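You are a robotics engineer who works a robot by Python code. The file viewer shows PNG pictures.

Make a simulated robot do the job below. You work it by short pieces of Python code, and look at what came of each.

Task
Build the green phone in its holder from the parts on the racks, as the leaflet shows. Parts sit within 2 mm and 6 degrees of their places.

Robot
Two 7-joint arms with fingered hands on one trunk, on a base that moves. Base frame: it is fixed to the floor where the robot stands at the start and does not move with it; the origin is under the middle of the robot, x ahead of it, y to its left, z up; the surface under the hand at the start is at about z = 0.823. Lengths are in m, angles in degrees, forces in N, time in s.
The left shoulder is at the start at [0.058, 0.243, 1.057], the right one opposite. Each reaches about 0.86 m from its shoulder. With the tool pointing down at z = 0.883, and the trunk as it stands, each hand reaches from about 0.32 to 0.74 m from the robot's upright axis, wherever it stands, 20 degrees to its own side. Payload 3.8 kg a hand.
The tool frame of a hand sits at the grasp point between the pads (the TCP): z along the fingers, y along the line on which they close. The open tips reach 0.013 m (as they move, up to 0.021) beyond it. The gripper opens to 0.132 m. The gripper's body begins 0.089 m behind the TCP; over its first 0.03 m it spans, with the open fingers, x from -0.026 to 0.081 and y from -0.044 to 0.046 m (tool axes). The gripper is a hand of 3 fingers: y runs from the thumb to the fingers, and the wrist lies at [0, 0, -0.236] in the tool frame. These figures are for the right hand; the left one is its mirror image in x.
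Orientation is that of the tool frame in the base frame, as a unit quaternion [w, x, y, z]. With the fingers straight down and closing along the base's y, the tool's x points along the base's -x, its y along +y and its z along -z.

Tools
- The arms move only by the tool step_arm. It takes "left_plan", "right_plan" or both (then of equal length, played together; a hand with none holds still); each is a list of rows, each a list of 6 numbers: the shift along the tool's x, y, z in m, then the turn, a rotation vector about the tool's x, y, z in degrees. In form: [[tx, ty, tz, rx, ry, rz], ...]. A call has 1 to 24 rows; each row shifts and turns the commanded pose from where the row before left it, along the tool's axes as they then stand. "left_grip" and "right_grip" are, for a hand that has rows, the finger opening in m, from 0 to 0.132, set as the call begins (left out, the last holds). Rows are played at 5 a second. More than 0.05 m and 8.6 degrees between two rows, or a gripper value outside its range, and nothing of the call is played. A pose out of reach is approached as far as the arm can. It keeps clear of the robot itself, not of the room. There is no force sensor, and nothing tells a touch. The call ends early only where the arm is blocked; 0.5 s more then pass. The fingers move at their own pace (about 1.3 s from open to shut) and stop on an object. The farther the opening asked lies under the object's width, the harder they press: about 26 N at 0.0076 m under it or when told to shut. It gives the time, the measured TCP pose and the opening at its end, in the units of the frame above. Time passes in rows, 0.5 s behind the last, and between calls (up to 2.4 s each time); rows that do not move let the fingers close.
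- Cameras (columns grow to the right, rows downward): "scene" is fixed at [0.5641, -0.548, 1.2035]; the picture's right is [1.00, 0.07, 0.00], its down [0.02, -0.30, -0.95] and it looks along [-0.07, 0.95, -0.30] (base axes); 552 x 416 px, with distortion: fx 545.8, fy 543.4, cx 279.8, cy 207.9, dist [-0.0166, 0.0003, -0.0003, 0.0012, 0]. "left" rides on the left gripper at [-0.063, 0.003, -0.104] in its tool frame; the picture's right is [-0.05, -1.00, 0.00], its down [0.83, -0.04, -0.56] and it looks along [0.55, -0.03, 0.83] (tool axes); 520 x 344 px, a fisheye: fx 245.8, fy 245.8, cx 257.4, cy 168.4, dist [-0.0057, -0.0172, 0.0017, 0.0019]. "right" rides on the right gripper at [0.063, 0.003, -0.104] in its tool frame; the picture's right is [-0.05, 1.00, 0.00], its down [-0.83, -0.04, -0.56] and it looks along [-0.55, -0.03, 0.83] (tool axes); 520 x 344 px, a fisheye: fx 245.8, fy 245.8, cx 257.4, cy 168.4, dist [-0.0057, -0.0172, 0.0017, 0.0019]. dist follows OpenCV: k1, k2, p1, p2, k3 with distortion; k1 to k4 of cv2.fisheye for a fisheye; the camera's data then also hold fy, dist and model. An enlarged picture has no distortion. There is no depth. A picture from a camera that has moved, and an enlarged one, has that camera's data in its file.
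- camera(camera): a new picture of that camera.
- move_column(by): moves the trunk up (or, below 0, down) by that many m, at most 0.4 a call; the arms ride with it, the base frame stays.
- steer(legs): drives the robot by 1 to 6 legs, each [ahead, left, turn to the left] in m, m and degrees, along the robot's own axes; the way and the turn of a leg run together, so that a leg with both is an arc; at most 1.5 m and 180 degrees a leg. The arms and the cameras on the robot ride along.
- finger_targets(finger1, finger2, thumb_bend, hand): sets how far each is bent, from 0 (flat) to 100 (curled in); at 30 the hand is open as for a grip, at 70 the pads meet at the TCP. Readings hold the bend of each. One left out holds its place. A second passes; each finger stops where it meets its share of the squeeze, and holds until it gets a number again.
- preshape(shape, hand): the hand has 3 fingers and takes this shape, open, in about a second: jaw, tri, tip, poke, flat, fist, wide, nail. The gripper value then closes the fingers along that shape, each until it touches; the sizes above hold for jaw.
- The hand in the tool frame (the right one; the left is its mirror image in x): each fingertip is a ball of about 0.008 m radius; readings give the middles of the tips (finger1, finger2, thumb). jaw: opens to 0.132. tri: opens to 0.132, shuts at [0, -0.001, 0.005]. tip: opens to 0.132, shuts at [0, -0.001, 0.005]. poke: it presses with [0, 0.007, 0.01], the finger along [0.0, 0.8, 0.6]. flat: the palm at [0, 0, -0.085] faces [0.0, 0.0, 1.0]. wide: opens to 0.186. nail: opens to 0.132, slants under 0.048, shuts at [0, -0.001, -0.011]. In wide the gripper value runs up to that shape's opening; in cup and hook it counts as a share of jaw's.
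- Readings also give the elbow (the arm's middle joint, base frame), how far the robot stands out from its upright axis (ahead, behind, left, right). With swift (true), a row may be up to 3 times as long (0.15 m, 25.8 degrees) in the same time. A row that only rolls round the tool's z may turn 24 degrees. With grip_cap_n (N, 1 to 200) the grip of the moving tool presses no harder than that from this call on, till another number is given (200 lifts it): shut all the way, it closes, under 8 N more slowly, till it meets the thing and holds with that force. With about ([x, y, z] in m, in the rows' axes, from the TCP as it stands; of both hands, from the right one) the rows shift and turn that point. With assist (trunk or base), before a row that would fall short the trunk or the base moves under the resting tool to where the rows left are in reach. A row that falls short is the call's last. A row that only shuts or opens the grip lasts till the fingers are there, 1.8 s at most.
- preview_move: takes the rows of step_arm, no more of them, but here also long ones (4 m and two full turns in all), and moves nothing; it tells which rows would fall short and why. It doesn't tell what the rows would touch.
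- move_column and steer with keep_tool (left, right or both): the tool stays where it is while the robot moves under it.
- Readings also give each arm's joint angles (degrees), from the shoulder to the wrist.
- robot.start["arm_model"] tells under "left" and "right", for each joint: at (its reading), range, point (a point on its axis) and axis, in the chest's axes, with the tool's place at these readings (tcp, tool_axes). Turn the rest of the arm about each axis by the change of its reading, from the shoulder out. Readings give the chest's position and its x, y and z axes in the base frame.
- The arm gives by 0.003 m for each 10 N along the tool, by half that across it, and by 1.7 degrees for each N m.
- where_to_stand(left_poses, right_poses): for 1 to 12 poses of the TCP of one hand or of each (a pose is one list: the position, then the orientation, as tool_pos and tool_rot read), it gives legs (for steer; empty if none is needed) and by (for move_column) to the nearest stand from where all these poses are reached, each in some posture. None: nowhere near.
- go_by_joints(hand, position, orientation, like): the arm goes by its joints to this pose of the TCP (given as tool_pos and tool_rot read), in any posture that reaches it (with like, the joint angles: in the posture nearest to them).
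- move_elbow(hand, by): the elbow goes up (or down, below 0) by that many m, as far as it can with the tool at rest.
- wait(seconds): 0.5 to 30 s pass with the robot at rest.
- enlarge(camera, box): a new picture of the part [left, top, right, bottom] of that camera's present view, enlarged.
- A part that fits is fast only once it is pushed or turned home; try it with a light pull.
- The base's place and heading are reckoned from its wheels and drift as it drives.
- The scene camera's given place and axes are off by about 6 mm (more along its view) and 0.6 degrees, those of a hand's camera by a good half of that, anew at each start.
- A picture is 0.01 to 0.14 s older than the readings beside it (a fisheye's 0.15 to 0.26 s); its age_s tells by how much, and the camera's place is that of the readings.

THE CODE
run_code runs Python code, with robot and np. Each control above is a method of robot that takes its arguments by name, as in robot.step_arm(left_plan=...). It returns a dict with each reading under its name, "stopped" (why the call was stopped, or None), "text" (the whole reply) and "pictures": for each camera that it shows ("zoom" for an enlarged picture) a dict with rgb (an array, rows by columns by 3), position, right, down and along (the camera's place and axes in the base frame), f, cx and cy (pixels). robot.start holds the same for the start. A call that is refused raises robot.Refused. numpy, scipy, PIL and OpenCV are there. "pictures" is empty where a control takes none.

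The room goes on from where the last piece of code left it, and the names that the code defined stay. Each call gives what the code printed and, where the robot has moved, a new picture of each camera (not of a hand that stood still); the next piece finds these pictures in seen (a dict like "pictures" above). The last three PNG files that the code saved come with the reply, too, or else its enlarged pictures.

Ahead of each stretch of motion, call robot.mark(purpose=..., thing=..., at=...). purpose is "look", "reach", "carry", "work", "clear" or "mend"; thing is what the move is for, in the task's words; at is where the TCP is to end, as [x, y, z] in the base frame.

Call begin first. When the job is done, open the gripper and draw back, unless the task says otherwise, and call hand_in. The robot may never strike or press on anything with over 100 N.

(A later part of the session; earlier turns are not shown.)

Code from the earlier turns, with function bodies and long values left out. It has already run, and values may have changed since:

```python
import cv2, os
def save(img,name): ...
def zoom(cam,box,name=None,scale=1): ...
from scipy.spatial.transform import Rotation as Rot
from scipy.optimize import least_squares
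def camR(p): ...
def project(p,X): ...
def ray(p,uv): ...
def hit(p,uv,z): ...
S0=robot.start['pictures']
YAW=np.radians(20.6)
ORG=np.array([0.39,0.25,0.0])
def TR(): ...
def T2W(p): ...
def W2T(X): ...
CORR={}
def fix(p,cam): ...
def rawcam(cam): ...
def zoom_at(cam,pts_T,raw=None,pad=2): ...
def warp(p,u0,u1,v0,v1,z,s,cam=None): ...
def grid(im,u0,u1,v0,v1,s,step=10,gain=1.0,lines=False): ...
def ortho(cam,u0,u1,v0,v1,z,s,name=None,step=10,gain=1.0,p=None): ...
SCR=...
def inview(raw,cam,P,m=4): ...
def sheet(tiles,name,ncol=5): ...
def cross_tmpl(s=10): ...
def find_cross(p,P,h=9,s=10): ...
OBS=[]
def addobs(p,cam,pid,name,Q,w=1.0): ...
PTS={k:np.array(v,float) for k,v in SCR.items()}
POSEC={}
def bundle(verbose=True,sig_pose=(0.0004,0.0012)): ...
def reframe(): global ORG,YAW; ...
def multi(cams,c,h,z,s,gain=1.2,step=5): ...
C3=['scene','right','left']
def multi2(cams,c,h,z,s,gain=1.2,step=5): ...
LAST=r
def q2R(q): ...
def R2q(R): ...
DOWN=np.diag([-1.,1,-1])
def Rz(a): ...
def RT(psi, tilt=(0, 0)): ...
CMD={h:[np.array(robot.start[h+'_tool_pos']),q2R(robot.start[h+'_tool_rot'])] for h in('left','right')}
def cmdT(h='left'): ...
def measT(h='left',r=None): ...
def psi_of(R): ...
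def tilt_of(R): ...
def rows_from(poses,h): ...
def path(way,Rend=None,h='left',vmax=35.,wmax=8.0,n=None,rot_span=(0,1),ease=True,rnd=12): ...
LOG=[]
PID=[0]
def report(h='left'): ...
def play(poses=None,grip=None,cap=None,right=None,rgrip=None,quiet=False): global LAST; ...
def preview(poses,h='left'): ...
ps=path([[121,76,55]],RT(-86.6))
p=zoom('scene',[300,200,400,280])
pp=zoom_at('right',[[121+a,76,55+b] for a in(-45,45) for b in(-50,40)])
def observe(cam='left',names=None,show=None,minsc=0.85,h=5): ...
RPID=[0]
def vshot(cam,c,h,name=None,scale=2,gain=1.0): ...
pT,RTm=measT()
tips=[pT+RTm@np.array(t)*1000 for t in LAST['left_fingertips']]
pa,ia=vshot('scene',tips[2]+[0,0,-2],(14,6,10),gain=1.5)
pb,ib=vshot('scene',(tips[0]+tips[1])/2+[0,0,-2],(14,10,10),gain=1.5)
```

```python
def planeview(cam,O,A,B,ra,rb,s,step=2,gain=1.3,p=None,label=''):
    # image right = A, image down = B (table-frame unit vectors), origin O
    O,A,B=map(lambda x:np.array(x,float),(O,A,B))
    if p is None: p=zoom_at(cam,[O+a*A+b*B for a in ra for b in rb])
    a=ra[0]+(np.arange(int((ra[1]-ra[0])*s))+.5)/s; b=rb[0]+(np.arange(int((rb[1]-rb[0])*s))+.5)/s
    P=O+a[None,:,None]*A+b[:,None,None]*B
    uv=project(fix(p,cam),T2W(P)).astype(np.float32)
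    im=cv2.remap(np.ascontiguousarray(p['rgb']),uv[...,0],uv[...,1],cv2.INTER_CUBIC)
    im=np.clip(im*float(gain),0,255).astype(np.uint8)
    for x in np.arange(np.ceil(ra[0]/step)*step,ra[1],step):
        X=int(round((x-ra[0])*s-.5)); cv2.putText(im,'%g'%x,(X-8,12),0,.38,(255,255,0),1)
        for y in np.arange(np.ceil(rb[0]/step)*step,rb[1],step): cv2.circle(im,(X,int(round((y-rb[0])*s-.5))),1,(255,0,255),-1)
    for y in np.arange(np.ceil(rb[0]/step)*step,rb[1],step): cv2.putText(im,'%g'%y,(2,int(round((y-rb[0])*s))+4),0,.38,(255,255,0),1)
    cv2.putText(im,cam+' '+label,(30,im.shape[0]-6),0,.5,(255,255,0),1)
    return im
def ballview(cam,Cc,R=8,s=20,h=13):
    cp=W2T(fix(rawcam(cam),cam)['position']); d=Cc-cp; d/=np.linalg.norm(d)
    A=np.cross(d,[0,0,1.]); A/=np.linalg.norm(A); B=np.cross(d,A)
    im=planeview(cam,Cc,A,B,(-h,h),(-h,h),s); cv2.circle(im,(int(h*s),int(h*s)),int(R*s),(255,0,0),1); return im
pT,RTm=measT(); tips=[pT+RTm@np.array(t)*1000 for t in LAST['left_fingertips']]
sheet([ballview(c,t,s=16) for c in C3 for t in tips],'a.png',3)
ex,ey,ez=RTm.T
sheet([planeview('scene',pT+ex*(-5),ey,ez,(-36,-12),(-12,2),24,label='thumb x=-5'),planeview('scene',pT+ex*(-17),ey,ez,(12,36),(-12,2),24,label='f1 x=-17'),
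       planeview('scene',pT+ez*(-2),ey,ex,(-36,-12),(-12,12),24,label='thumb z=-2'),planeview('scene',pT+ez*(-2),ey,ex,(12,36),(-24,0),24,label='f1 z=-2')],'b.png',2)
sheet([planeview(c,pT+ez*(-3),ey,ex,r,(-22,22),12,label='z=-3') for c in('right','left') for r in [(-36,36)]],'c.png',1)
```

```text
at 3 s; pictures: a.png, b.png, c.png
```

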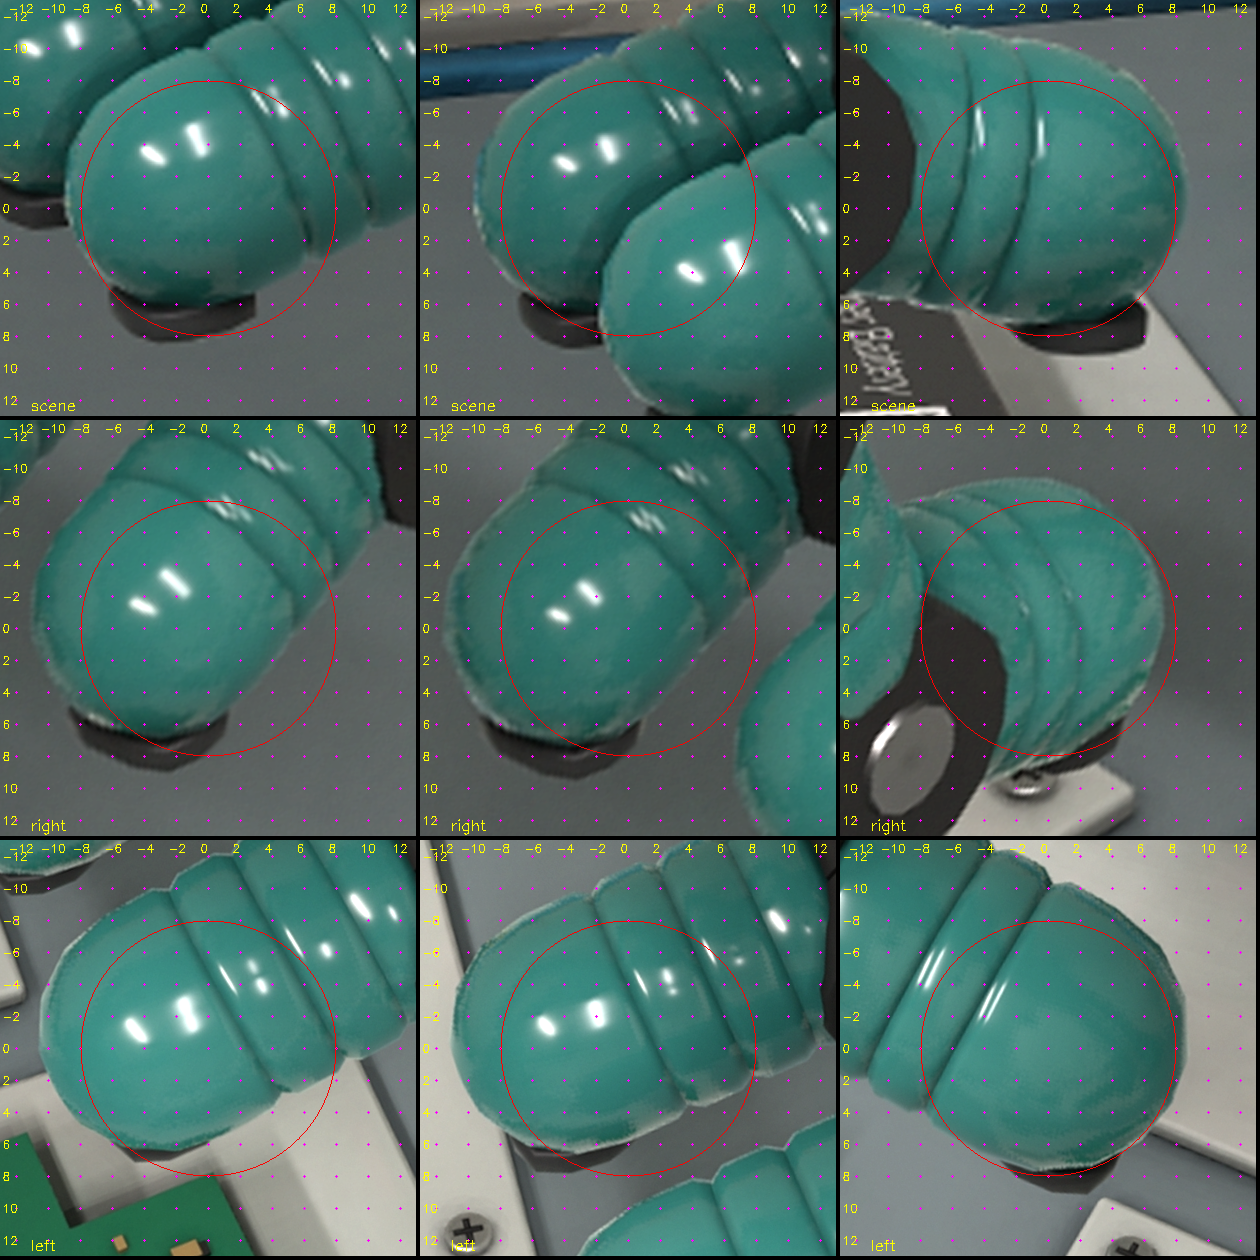

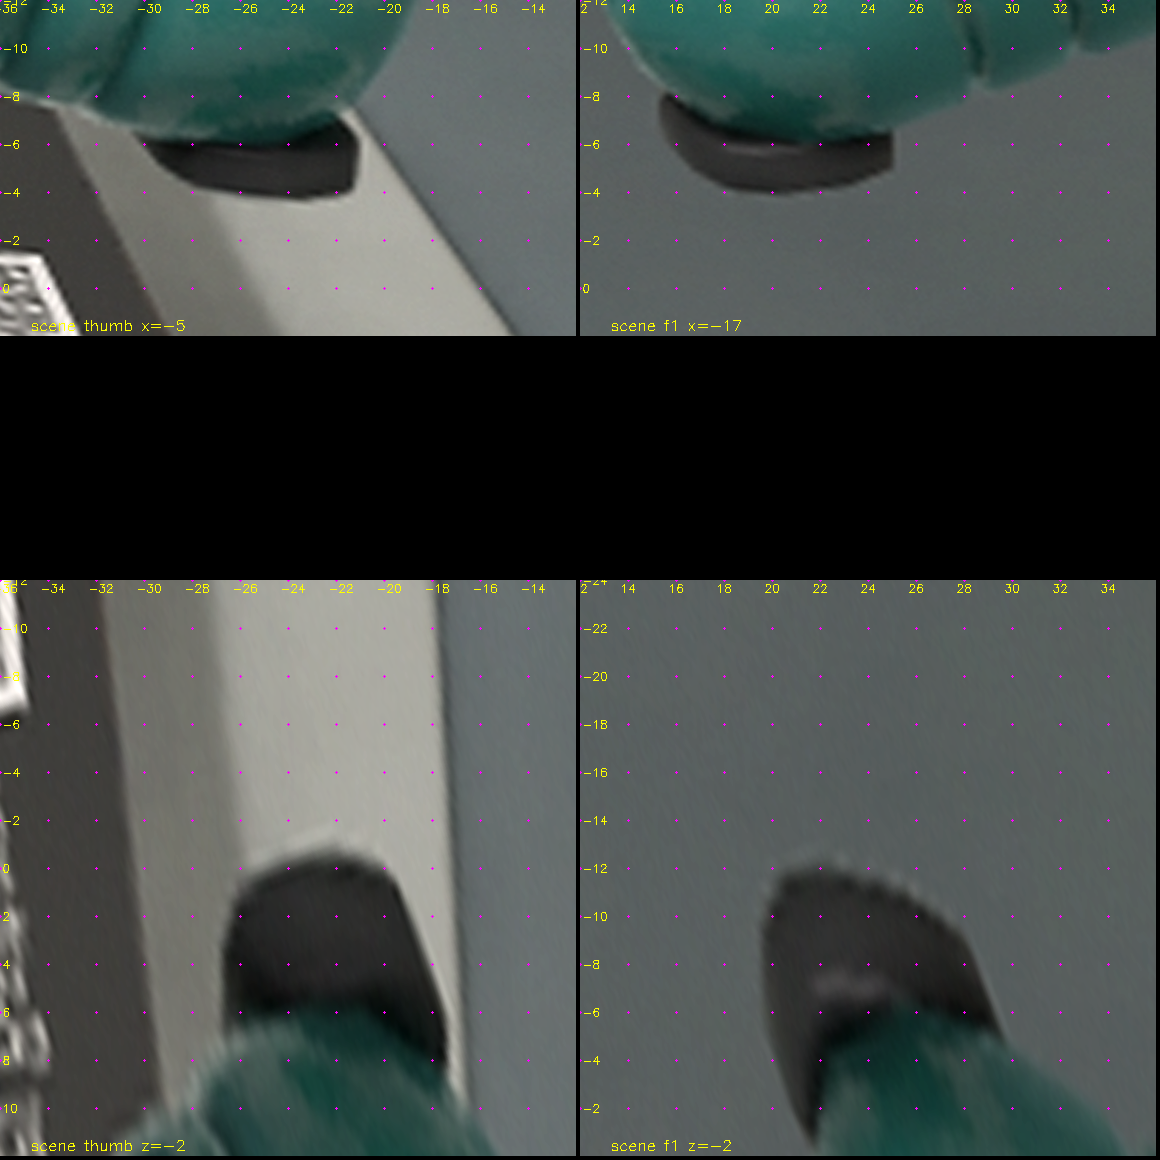

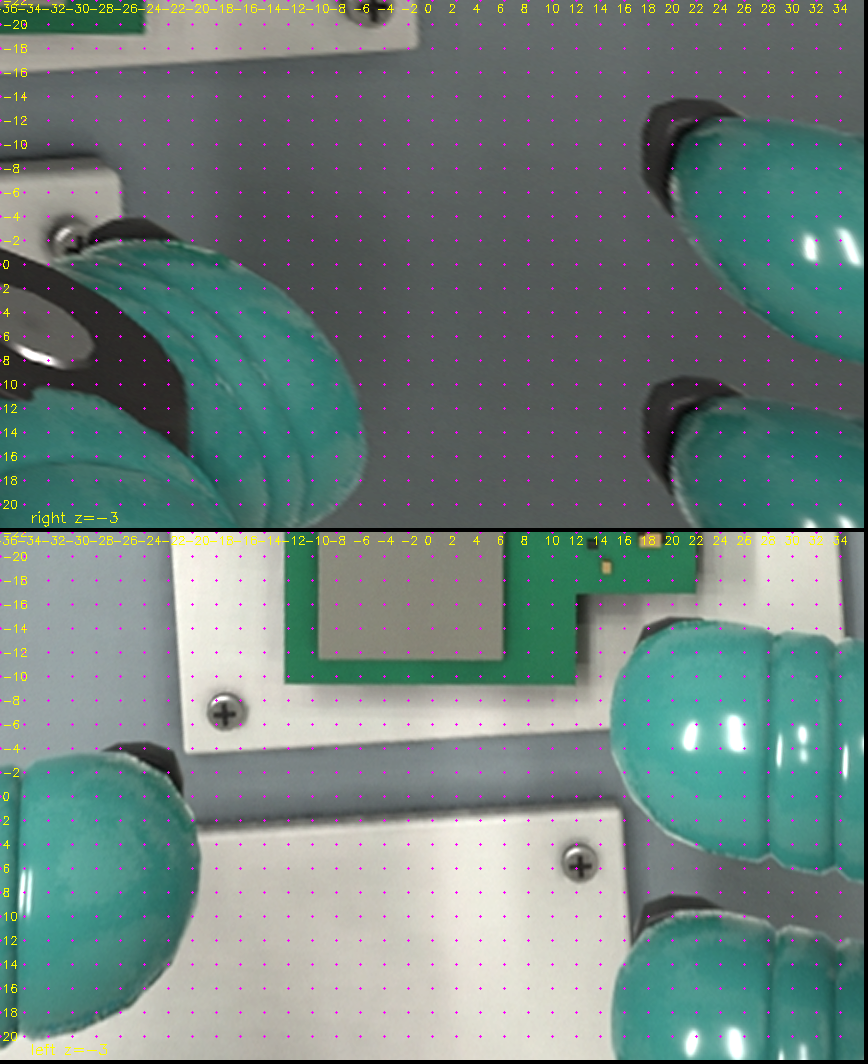

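```python
r=robot.camera(camera='left'); print(r['text']); print(r.keys())
print({a:b for a,b in r['pictures']['left'].items() if a!='rgb'})
print(CMD['left'][0],R2q(CMD['left'][1]))
sheet(multi2(['scene','right','left'],(123,70),(38,28),12.6,9),'a.png',3)
pp,im=vshot('scene',(125,62,8),(36,15,6),'b.png',gain=1.8)
```

```text
taken
dict_keys(['stopped', 'text', 'taken', 'pictures'])
{'position': array([0.5066, 0.3149, 0.9815]), 'right': array([-0.8889, -0.4581,  0.002 ]), 'down': array([-0.3802,  0.7402,  0.5546]), 'along': array([-0.2555,  0.4923, -0.8322]), 'f': 245.8, 'cx': 257.4, 'cy': 168.4, 'fy': 245.8, 'dist': array([-0.0057, -0.0172,  0.0017,  0.0019]), 'model': 'fisheye', 'age_s': 0.184}
[0.4786 0.3691 0.878 ] [np.float64(-6.393979233036926e-20), np.float64(0.5438433831374643), np.float64(0.8391867340572045), np.float64(-2.4707708431699286e-19)]
at 3 s; pictures: a.png, b.png
```

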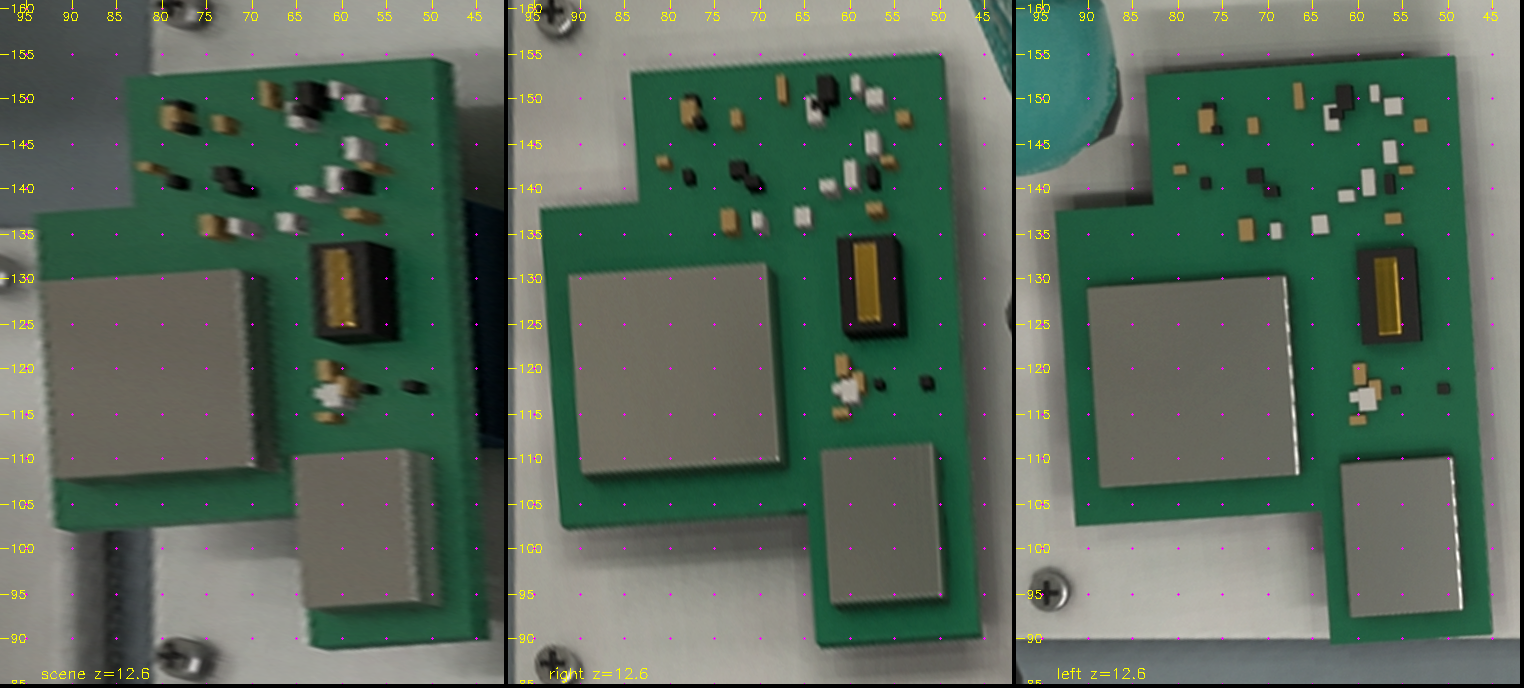

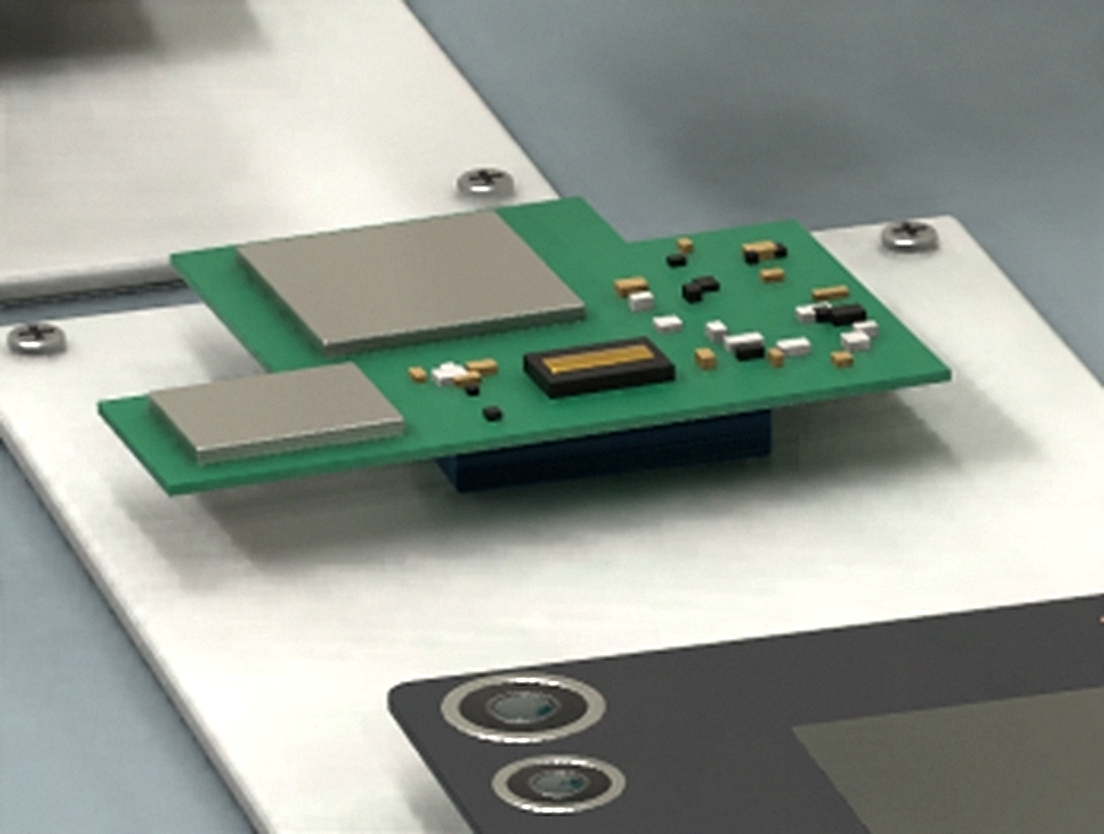

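```python
import time; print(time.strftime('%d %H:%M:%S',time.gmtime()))
pr=S0['right']; Rt=DOWN; 
MOUNT={}
Rm=camR(pr)@Rt; tm=Rt.T@(pr['position']-np.array(robot.start['right_tool_pos'])); print(Rm,tm)
pl0=S0['left']; Rt=q2R(robot.start['left_tool_rot']); print(camR(pl0)@Rt,Rt.T@(pl0['position']-np.array(robot.start['left_tool_pos'])))
pl1=LAST['pictures']['left']; Rt=q2R(LAST['left_tool_rot']); print(camR(pl1)@Rt,Rt.T@(pl1['position']-np.array(LAST['left_tool_pos'])))
print(pl1['position'],r['pictures']['left']['position'],seen['left']['position'])
```

```text
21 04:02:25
[[-0.0519  0.9987  0.0012]
 [-0.8301 -0.0425 -0.556 ]
 [-0.5552 -0.0299  0.8312]] [ 0.0631  0.0035 -0.1044]
[[-0.0544 -0.9985 -0.0012]
 [ 0.8297 -0.0445 -0.5565]
 [ 0.5556 -0.0313  0.8309]] [-0.0634  0.0057 -0.1042]
Traceback (most recent call last):
  File "code24", line 7, in <module>
    pl1=LAST['pictures']['left']; Rt=q2R(LAST['left_tool_rot']); print(camR(pl1)@Rt,Rt.T@(pl1['position']-np.array(LAST['left_tool_pos'])))
        ~~~~~~~~~~~~~~~~^^^^^^^^
KeyError: 'left'
at 3 s; pictures: none, as the robot has not moved
```

```python
from scipy.ndimage import map_coordinates, gaussian_filter
MR={'right':np.array([[-0.0519,0.9987,0.0012],[-0.8301,-0.0425,-0.556],[-0.5552,-0.0299,0.8312]])}
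MR['left']=np.diag([-1,1,1])@MR['right']@np.diag([-1,1,1])
for k in MR: U,_,Vt=np.linalg.svd(MR[k]); MR[k]=U@Vt
MT={'right':np.array([0.0631,0.0035,-0.1044]),'left':np.array([-0.0631,0.0035,-0.1044])}
def fix(p,cam,pose=True):
    p=dict(p)
    if cam in CORR:
        rv,dt=CORR[cam]
        if pose:
            e=POSEC.get((cam,p.get('pid',PID[0])))
            if e is not None: rv=rv+e[:3]; dt=dt+e[3:]
        R=camR(p); R2=Rot.from_rotvec(rv).as_matrix()@R
        p['position']=np.array(p['position'])+R.T@dt
        p['right'],p['down'],p['along']=R2
    return p
_raw={}
def rawcam(cam,fresh=False):
    if fresh or (cam,PID[0]) not in _raw:
        p=robot.camera(camera=cam)['pictures'][cam]; p['pid']=PID[0]; _raw[cam,PID[0]]=p
    return _raw[cam,PID[0]]
def zoom_at(cam,pts_T,raw=None,pad=2):
    raw=raw or rawcam(cam)
    uv=project(fix(raw,cam),T2W(pts_T)); H,W=raw['rgb'].shape[:2]
    b=[max(0,uv[:,0].min()-pad),max(0,uv[:,1].min()-pad),min(W,uv[:,0].max()+pad),min(H,uv[:,1].max()+pad)]
    b=[int(np.floor(b[0])),int(np.floor(b[1])),int(np.ceil(b[2])),int(np.ceil(b[3]))]
    p=robot.enlarge(camera=cam,box=b)['pictures']['zoom']; p['cam']=cam; p['pid']=PID[0]
    return p
def campos(cam): return W2T(fix(rawcam(cam),cam)['position'])
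def hand(h='left'):
    q=fix(rawcam(h),h); R=camR(q).T@MR[h]; return W2T(q['position']-R@MT[h]),TR().T@R
def observe(cam='left',names=None,show=None,minsc=0.85,h=4,quiet=False):
    raw=rawcam(cam); tiles=[]; got=[]; pid=PID[0]
    for k in (names or SCR):
        P=PTS[k]
        if not inview(raw,cam,P,8): continue
        if any(o['cam']==cam and o['pid']==pid and o['name']==k for o in OBS): continue
        p=zoom_at(cam,[[P[0]+a,P[1]+b,P[2]] for a in(-h-1,h+1) for b in(-h-1,h+1)],raw)
        Q,sc,im=find_cross(p,P,h=h); cv2.putText(im,'%s %.2f'%(k,sc),(2,12),0,.4,(255,255,0),1); tiles.append(im)
        if sc>minsc and p['f']>700: addobs(p,cam,pid,k,Q); got.append((k,(Q-P)[:2].round(2).tolist()))
    if not quiet: print(cam,got)
    if show and tiles: sheet(tiles,show,7)
    return got
def locate(cam='left',quiet=False,**kw):
    observe(cam,quiet=True,**kw)
    ob=[o for o in OBS if o['cam']==cam and o['pid']==PID[0]]
    if not ob: print(cam,'no screws seen'); return
    def f(x,raw=False):
        rv=CORR[cam][0]+x[:3]; dt=CORR[cam][1]+x[3:]; e=[]
        for o in ob:
            loc=Rot.from_rotvec(rv).apply(o['R']@(T2W(PTS[o['name']])-o['pos'])-dt); e.append(np.cross(loc,o['d'])*1000)
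        e=np.array(e)
        if raw: return e
        return np.r_[e.ravel()/0.05,x[:3]/0.002,x[3:]/0.0008]
    s=least_squares(f,np.zeros(6),x_scale=1e-3,loss='soft_l1',f_scale=2.); POSEC[cam,PID[0]]=s.x
    if not quiet: print(cam,'located by',[o['name'] for o in ob],'res',np.linalg.norm(f(s.x,True),axis=1).round(2),'corr',np.degrees(s.x[:3]).round(2),(s.x[3:]*1000).round(2))
def where(quiet=False):
    locate('left',quiet); p,R=hand(); c,Rc=cmdT()
    print('hand',p.round(2),'psi %.2f'%psi_of(R),'tilt',tilt_of(R).round(2),'| minus cmd',(p-c).round(2),np.degrees(Rot.from_matrix(R@Rc.T).as_rotvec()).round(2)); return p,R
def prism(poly,z0,z1,skip=(),trim=0.6):
    # polygon CCW in (u,v): silhouette edges
    E=[]; P=np.array(poly,float)
    if np.sum(P[:,0]*np.roll(P[:,1],-1)-P[:,1]*np.roll(P[:,0],-1))<0: sg=-1
    else: sg=1
    for i in range(len(P)):
        if i in skip: continue
        a,b=P[i],P[(i+1)%len(P)]; t=(b-a)/np.linalg.norm(b-a); n=sg*np.array([t[1],-t[0],0])
        E.append(dict(a=a+t*trim,b=b-t*trim,n=n,z0=z0,z1=z1))
    return E
def rect(cu,cv,lu,lv): return [(cu+lu/2,cv-lv/2),(cu+lu/2,cv+lv/2),(cu-lu/2,cv+lv/2),(cu-lu/2,cv-lv/2)]
def disc(cu,cv,d,n=24): return [(cu+d/2*np.cos(a)/np.cos(np.pi/n)**.67,cv+d/2*np.sin(a)/np.cos(np.pi/n)**.67) for a in np.arange(n)*2*np.pi/n]
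def edge_samples(E,pos,R,cp,ds=1.0):
    A=[];Tn=[];I=[]
    for i,e in enumerate(E):
        L=np.linalg.norm(e['b']-e['a']); mid=np.r_[(e['a']+e['b'])/2,e['z1']]
        z=e['z0'] if (R@e['n'])@(cp-(pos+R@mid))>0 else e['z1']
        if z is None: continue
        n=max(1,int(L/ds))
        for t in (np.arange(n)+.5)/n:
            A.append(np.r_[e['a']+(e['b']-e['a'])*t,z]); Tn.append([-e['n'][1],e['n'][0],0]); I.append(i)
    return np.array(A),np.array(Tn),np.array(I)
def shots(cams,E,pos,R,m=3,maxspan=None):
    P=np.array([np.r_[e[k],e['z1']] for e in E for k in 'ab']); lo,hi=P.min(0)-m,P.max(0)+m
    out=[]
    for c in cams:
        nu,nv=(1,1) if not maxspan else (int(np.ceil((hi[0]-lo[0])/maxspan)),int(np.ceil((hi[1]-lo[1])/maxspan)))
        for i in range(nu):
            for j in range(nv):
                us=lo[0]+(hi[0]-lo[0])*np.array([i,i+1])/nu; vs=lo[1]+(hi[1]-lo[1])*np.array([j,j+1])/nv
                try: p=zoom_at(c,[pos+R@np.array([u,v,z]) for u in us for v in vs for z in(lo[2]+m-1,hi[2]-m+1)])
                except robot.Refused: continue
                p['lim']=(us,vs); out.append(p)
    return out
def fit(E,pos,R,pics,win=(1.2,0.6,0.35),prior=(3,3,3,5,5,5),ds=1.0,ming=5,name=None,quiet=False,mask=None,gain=1.3):
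    pos0,R0=np.array(pos,float),np.array(R); pos,R=pos0.copy(),R0.copy(); x=np.zeros(6)
    for p in pics:
        if 'sm' not in p: p['sm']=gaussian_filter(np.sqrt(p['rgb'].astype(np.float32)+8)*16,(0.8,0.8,0))
    def pose(x): return pos0+x[:3],Rot.from_rotvec(np.radians(x[3:])).as_matrix()@R0
    for w in win:
        D=[]
        for p in pics:
            q=fix(p,p['cam']); cp=W2T(q['position']); A,Tn,I=edge_samples(E,pos,R,cp,ds)
            if 'lim' in p:
                us,vs=p['lim']; k=(A[:,0]>=us[0])&(A[:,0]<us[1])&(A[:,1]>=vs[0])&(A[:,1]<vs[1]); A,Tn,I=A[k],Tn[k],I[k]
            if mask is not None and len(A): k=mask(p['cam'],A); A,Tn,I=A[k],Tn[k],I[k]
            if not len(A): continue
            X=pos+A@R.T; uv=project(q,T2W(X)); t=project(q,T2W(X+0.3*Tn@R.T))-uv; t/=np.linalg.norm(t,axis=1,keepdims=True); n=np.c_[-t[:,1],t[:,0]]
            ppm=q['f']/((T2W(X)-q['position'])@camR(q)[2]*1000); W=max(w*np.median(ppm),1.5)
            o=np.arange(-W-1,W+1.01,0.25); prof=0
            for dt in(-1.5,0,1.5):
                S=uv[:,None,:]+o[None,:,None]*n[:,None,:]+dt*t[:,None,:]
                prof=prof+np.stack([map_coordinates(p['sm'][...,c],[S[...,1],S[...,0]],order=1,mode='nearest') for c in range(3)],-1)/3
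            g=np.linalg.norm(prof[:,8:]-prof[:,:-8],axis=2); oo=o[4:-4]
            j=(g*np.exp(-0.5*(oo/(1.2*W))**2)).argmax(1); r_=np.arange(len(j))
            for _ in range(6):
                j=np.clip(j,1,len(oo)-2); j=j+(g[r_,j+1]>g[r_,j]).astype(int)-(g[r_,j-1]>g[r_,j]).astype(int)
            H,Wd=p['rgb'].shape[:2]
            ok=(j>0)&(j<len(oo)-1)&(g[r_,np.clip(j,0,len(oo)-1)]>ming)&(uv[:,0]>3)&(uv[:,1]>3)&(uv[:,0]<Wd-4)&(uv[:,1]<H-4)
            off=oo[np.clip(j,0,len(oo)-1)]
            D.append((q,A[ok],(uv+off[:,None]*n)[ok],n[ok],ppm[ok],I[ok],p))
        def f(x,split=False):
            P_,R_=pose(x); r=[np.sum((project(q,T2W(P_+A@R_.T))-U)*n,1)/ppm for q,A,U,n,ppm,I,p in D]
            if split: return r
            return np.r_[np.concatenate(r)/0.08,x/np.array(prior)]
        def rho(z):
            out=np.vstack([np.log1p(z),1/(1+z),-1/(1+z)**2]); out[0,-6:]=z[-6:]; out[1,-6:]=1; out[2,-6:]=0; return out
        s=least_squares(f,x,loss=rho,f_scale=max(1.0,w/0.08/4)); x=s.x; pos,R=pose(x)
    res=f(x,True)
    if not quiet:
        yaw=np.degrees(np.arctan2(R[1,0],R[0,0])); tl=np.degrees(Rot.from_matrix(R@Rz(-yaw)).as_rotvec())[:2]
        print('fit',pos.round(2),'yaw %.2f'%yaw,'tilt',tl.round(2),[(d[6]['cam'],len(r),int((np.abs(r)<0.12).sum())) for d,r in zip(D,res)])
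    if name:
        tiles=[]
        for (q,A,U,n,ppm,I,p),r in zip(D,res):
            k=1.2 if len(D)>2 else 1.5
            im=np.clip(cv2.resize(p['rgb'],None,fx=k,fy=k,interpolation=cv2.INTER_CUBIC)*float(gain),0,255).astype(np.uint8)
            A2,_,_=edge_samples(E,pos,R,W2T(q['position']),ds)
            for u in project(q,T2W(pos+A2@R.T)): cv2.circle(im,tuple(np.round((u+.5)*k-.5).astype(int)),1,(255,0,255),-1)
            for u,e in zip(U,r):
                if abs(e)<0.12: cv2.circle(im,tuple(np.round((u+.5)*k-.5).astype(int)),1,(255,255,0),-1)
            tiles.append(im)
        sheet(tiles,name,2 if len(tiles)<=4 else 3)
    global FITD; FITD=(D,res)
    return pos,R
def edge_res(E,pos,R):
    # mean outward offset (mm, in the part's plane) of each model edge, by camera
    D,res=FITD; out={}
    for (q,A,U,n,ppm,I,p),r in zip(D,res):
        for i in set(I):
            k=I==i; X=pos+A[k]@R.T; d=np.sum((project(q,T2W(X+0.1*R@E[i]['n']))-project(q,T2W(X)))*n[k],1)/ppm[k]/0.1
            out.setdefault(i,{}).setdefault(p['cam'],[]).extend(-r[k]/d)
    for i in sorted(out): print(i,E[i]['a'].round(1),E[i]['b'].round(1),{c:(round(float(np.median(v)),2),len(v)) for c,v in out[i].items()})
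where(); locate('right')
BP=np.array([(154.7,49.2),(152.7,83.4),(138.2,82.6),(137.4,93.4),(102.6,91.3),(104.2,63.8),(89.5,62.9),(90.5,45.0)])
c0=np.array([121.1,70.1]); bp=(BP-c0)@Rz(3.7)[:2,:2]; print(bp.round(2))
BOARD_POLY=[(32.15,-23.05),(32.15,11.25),(17.85,11.25),(17.85,22.2),(-17.2,22.2),(-17.2,-5.2),(-32.15,-5.2),(-32.15,-23.05)]
BOARD=prism(BOARD_POLY,-0.8,0)
pics=shots(C3,BOARD,np.r_[c0,12.7],Rz(3.7))
bpos,bR=fit(BOARD,np.r_[c0,12.7],Rz(3.7),pics,name='a.png'); edge_res(BOARD,bpos,bR)
```

```text
left located by ['m4', 'b1', 'b2', 'b3', 'h2'] res [0.01 0.01 0.   0.   0.01] corr [ 0.   -0.05 -0.02] [-0.06  0.14 -0.02]
hand [120.03  79.17  54.66] psi -86.34 tilt [-0.16 -0.02] | minus cmd [-2.12  2.25 -0.58] [-0.16 -0.02  0.26]
Traceback (most recent call last):
  File "code25", line 154, in <module>
    where(); locate('right')
             ~~~~~~^^^^^^^^^
  File "code25", line 46, in locate
    observe(cam,quiet=True,**kw)
    ~~~~~~~^^^^^^^^^^^^^^^^^^^^^
  File "code25", line 39, in observe
    p=zoom_at(cam,[[P[0]+a,P[1]+b,P[2]] for a in(-h-1,h+1) for b in(-h-1,h+1)],raw)
  File "code25", line 28, in zoom_at
    p=robot.enlarge(camera=cam,box=b)['pictures']['zoom']; p['cam']=cam; p['pid']=PID[0]
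      ~~~~~~~~~~~~~^^^^^^^^^^^^^^^^^^
Refused: the op, or a key or number that it needs
at 3 s; pictures: 233_zoom.png, 234_zoom.png, 235_zoom.png
```

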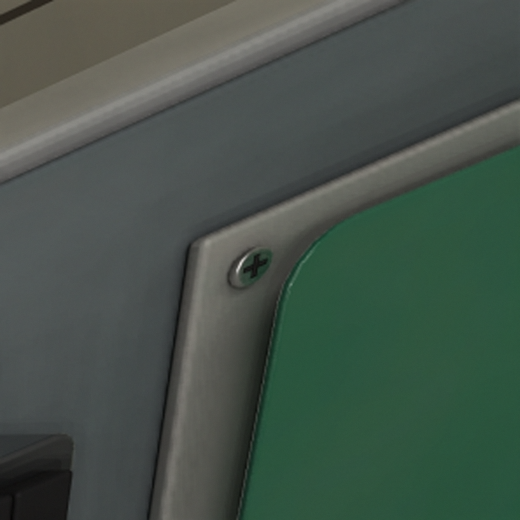

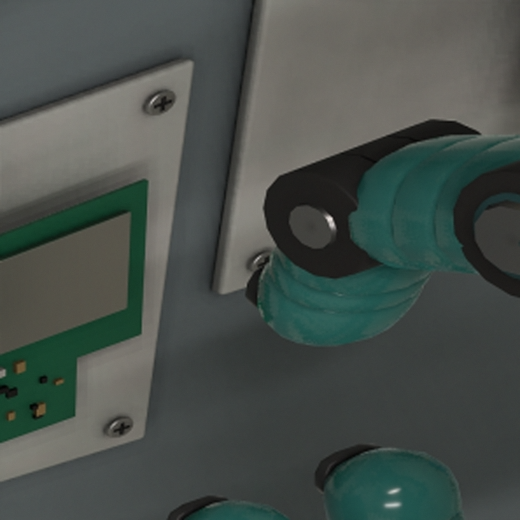

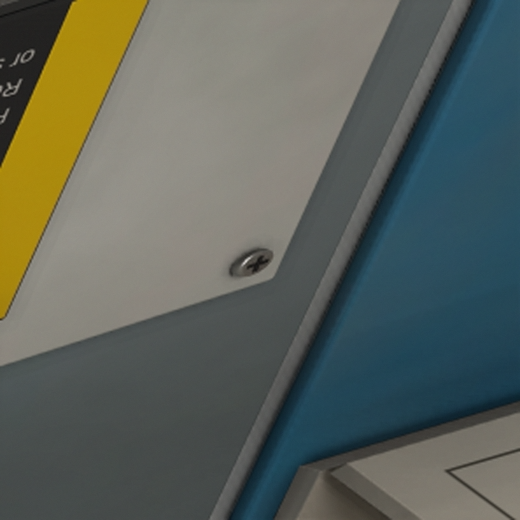

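```python
def observe(cam='left',names=None,show=None,minsc=0.85,h=4,quiet=False):
    raw=rawcam(cam); tiles=[]; got=[]; pid=PID[0]
    for k in (names or SCR):
        P=PTS[k]
        if not inview(raw,cam,P,8): continue
        if any(o['cam']==cam and o['pid']==pid and o['name']==k for o in OBS): continue
        try: p=zoom_at(cam,[[P[0]+a,P[1]+b,P[2]] for a in(-h-1,h+1) for b in(-h-1,h+1)],raw)
        except robot.Refused: continue
        Q,sc,im=find_cross(p,P,h=h); cv2.putText(im,'%s %.2f'%(k,sc),(2,12),0,.4,(255,255,0),1); tiles.append(im)
        if sc>minsc and p['f']>700: addobs(p,cam,pid,k,Q); got.append((k,(Q-P)[:2].round(2).tolist()))
    if not quiet: print(cam,got)
    if show and tiles: sheet(tiles,show,7)
    return got
locate('right')
BP=np.array([(154.7,49.2),(152.7,83.4),(138.2,82.6),(137.4,93.4),(102.6,91.3),(104.2,63.8),(89.5,62.9),(90.5,45.0)])
c0=np.array([121.1,70.1]); bp=(BP-c0)@Rz(3.7)[:2,:2]; print(bp.round(2))
BOARD_POLY=[(32.15,-23.05),(32.15,11.25),(17.85,11.25),(17.85,22.2),(-17.2,22.2),(-17.2,-5.2),(-32.15,-5.2),(-32.15,-23.05)]
BOARD=prism(BOARD_POLY,-0.8,0)
pics=shots(C3,BOARD,np.r_[c0,12.7],Rz(3.7))
bpos,bR=fit(BOARD,np.r_[c0,12.7],Rz(3.7),pics,name='a.png'); edge_res(BOARD,bpos,bR)
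```

```text
right located by ['s1', 's2', 's3', 's4', 'm1', 'm3', 'm4', 'b1', 'b3', 'h1'] res [0.01 0.03 0.01 0.02 0.03 0.02 0.02 0.01 0.02 0.03] corr [-0.02  0.03  0.03] [-0.02  0.1   0.23]
[[ 32.18 -23.02]
 [ 32.39  11.23]
 [ 17.87  11.37]
 [ 17.77  22.2 ]
 [-17.09  22.35]
 [-17.27  -5.2 ]
 [-32.    -5.15]
 [-32.16 -23.07]]
fit [120.96  70.46  12.64] yaw 3.67 tilt [ 0.15 -0.11] [('scene', 194, 167), ('right', 202, 160), ('left', 206, 172)]
0 [ 32.2 -22.4] [32.2 10.6] {'scene': (0.16, 33), 'right': (-0.0, 33), 'left': (0.17, 33)}
1 [31.6 11.2] [18.5 11.2] {'scene': (-0.04, 13), 'right': (-0.09, 13), 'left': (0.01, 13)}
2 [17.8 11.8] [17.8 21.6] {'scene': (-0.01, 9), 'right': (-0.14, 9), 'left': (0.05, 9)}
3 [17.2 22.2] [-16.6  22.2] {'scene': (0.17, 33), 'right': (-0.01, 33), 'left': (0.05, 33)}
4 [-17.2  21.6] [-17.2  -4.6] {'scene': (0.07, 23), 'right': (0.1, 26), 'left': (0.03, 26)}
5 [-17.8  -5.2] [-31.6  -5.2] {'scene': (0.34, 4), 'right': (-0.04, 13), 'left': (0.05, 13)}
6 [-32.2  -5.8] [-32.2 -22.4] {'scene': (-0.03, 16), 'right': (0.03, 16), 'left': (0.03, 16)}
7 [-31.6 -23. ] [ 31.6 -23. ] {'scene': (0.14, 63), 'right': (-0.11, 59), 'left': (-0.01, 63)}
at 3 s; pictures: a.png
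```

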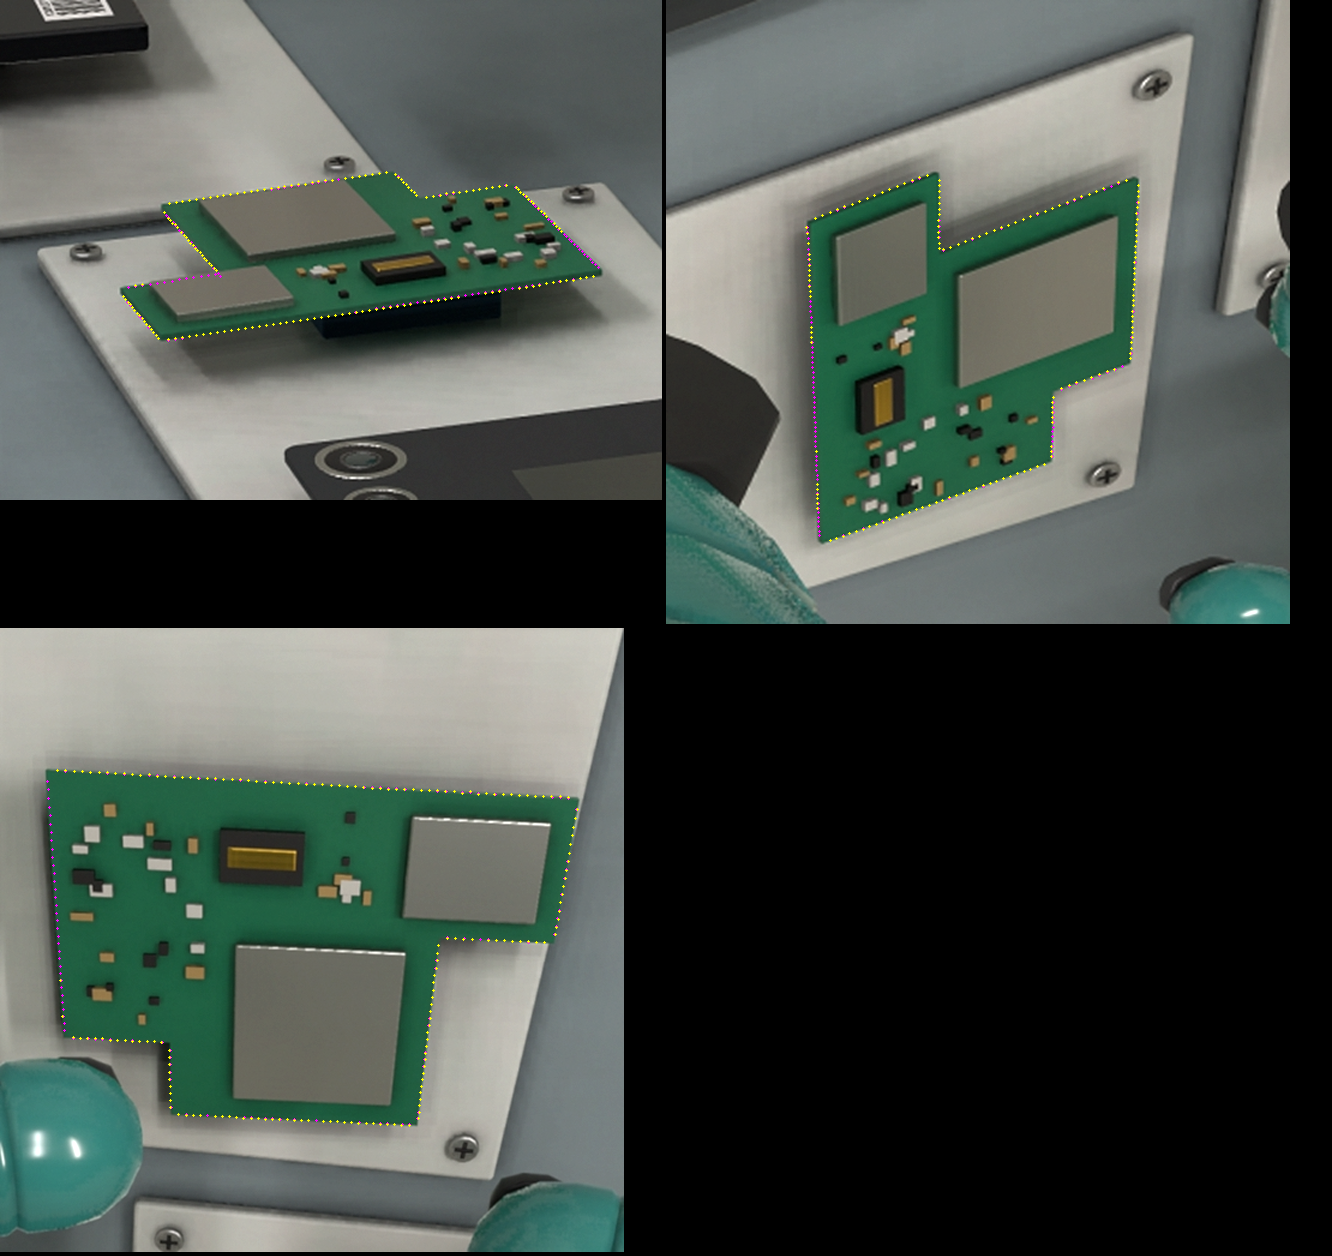

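```python
BOARD_POLY=[(32.22,-23.05),(32.22,11.25),(17.85,11.25),(17.85,22.25),(-17.22,22.25),(-17.22,-5.18),(-32.2,-5.18),(-32.2,-23.05)]
BOARD=prism(BOARD_POLY,-0.8,0)
for c,n in zip(['scene','right'],'ab'):
    p1,i1=ortho(c,-42,42,0,88,23.8,12); p2,i2=ortho(c,-42,42,-88,0,23.8,12)
    save(np.hstack([grid(i1,-42,42,0,88,12,5,1.7)[:, :500],grid(i2,-42,42,-88,0,12,5,1.7)[:,-560:]]),n+'.png')
```

```text
at 3 s; pictures: a.png, b.png
```

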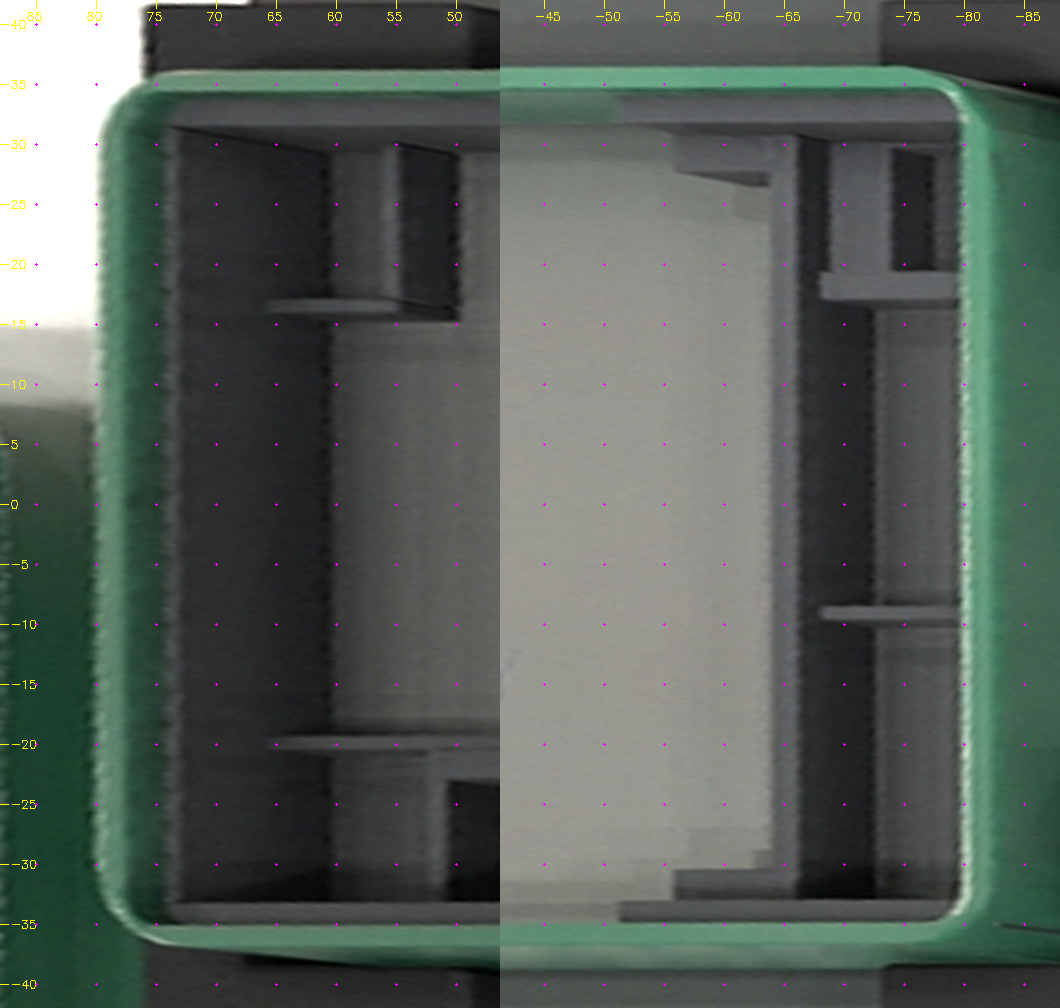

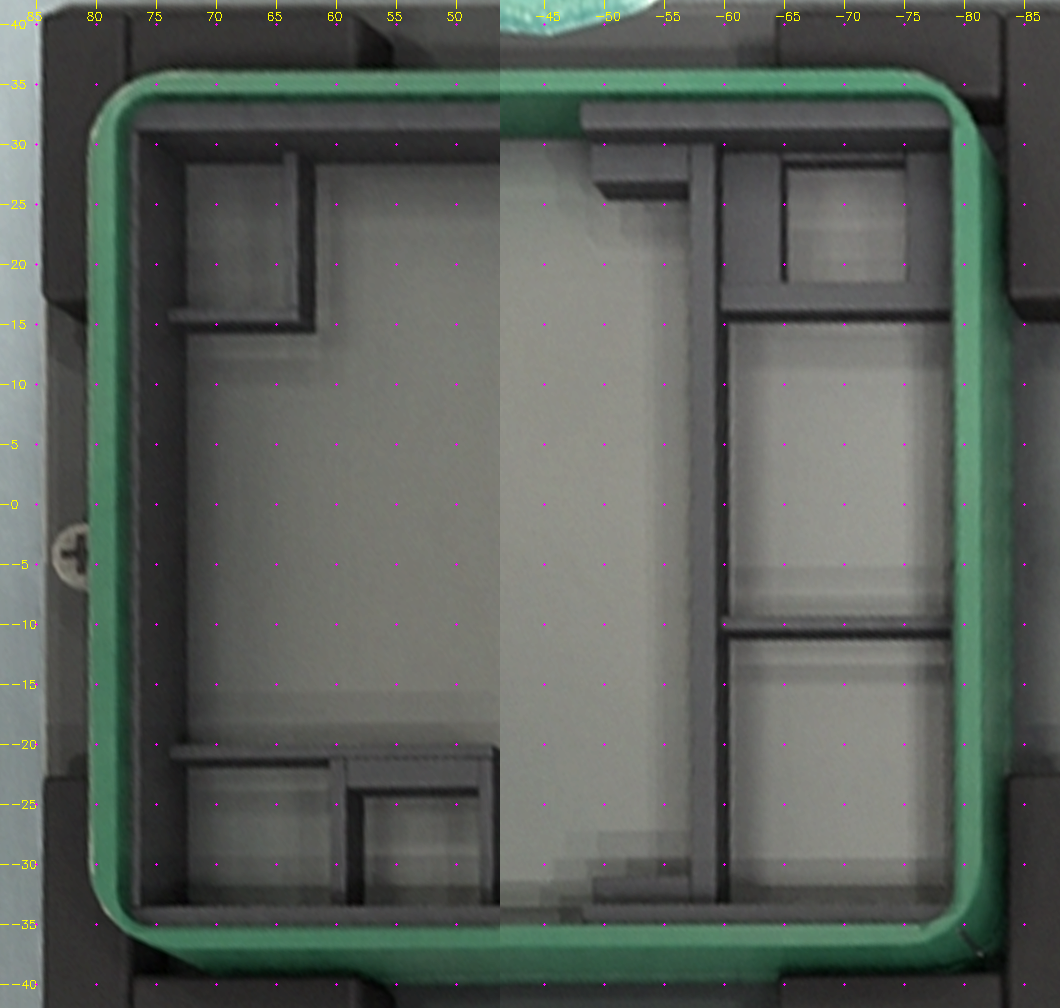

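```python
def offs():
    p,R=hand(); c,Rc=cmdT(); return p-c,R@Rc.T
def goto(way,Rend=None,use_rot=True,**kw):
    # way/Rend are wanted true poses; the present offset of true from commanded pose is taken off
    d,dR=offs()
    if not use_rot: dR=np.eye(3)
    return path([np.array(w,float)-d for w in way],None if Rend is None else dR.T@Rend,**kw)
bpos,bR=fit(BOARD,bpos,bR,pics,prior=(3,3,3,.05,.05,5))
tgt=bpos+bR@np.array([0.3,-0.4+1.6,0]); tgt[2]=13.5
robot.mark(purpose='reach',thing='main board',at=T2W([tgt[0],tgt[1],7.4]).round(4).tolist())
ps=goto([tgt],RT(3.67),rot_span=(0,0.92),use_rot=False); print(len(ps))
play(ps,grip=45,cap=4); p,R=where(); locate('right')
vshot('scene',bpos+[0,0,6],(36,30,10),'a.png',gain=1.3); vshot('right',bpos+[0,0,6],(36,36,10),'b.png',gain=1.3); vshot('left',bpos+[0,0,4],(34,38,4),'c.png')
```

```text
fit [120.98  70.46  12.61] yaw 3.71 tilt [ 0.12 -0.06] [('scene', 194, 187), ('right', 201, 159), ('left', 206, 198)]
13
left t 6.2 meas [122.66  70.    14.88] psi 3.89 tilt [0.03 0.23] | cmd [123.32  69.42  14.08] psi 3.67 | w 0.043 stopped None
   tips [[-11.1, 30.4, -11.2], [11.6, 29.7, -10.5], [0.2, -31.3, -12.1]] bend [60.0, 60.0, 42.0] q [-35.1, 131.3, 48.7, 99.0, -66.9, 65.3, -34.7]
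left located by ['s4', 'm3', 'b2'] res [0.01 0.01 0.02] corr [ 0.05  0.1  -0.13] [-1.26  1.21 -1.4 ]
hand [124.1   69.32  14.85] psi 3.84 tilt [0.12 0.16] | minus cmd [ 0.78 -0.1   0.76] [0.12 0.16 0.17]
right located by ['s1', 's2', 's3', 's4', 'm1', 'm3', 'm4', 'b1', 'b3', 'h1'] res [0.01 0.03 0.01 0.   0.03 0.02 0.01 0.01 0.01 0.02] corr [-0.02  0.02  0.03] [-0.06 -0.09  0.19]
at 6 s; pictures: scene, left, a.png, b.png, c.png
```

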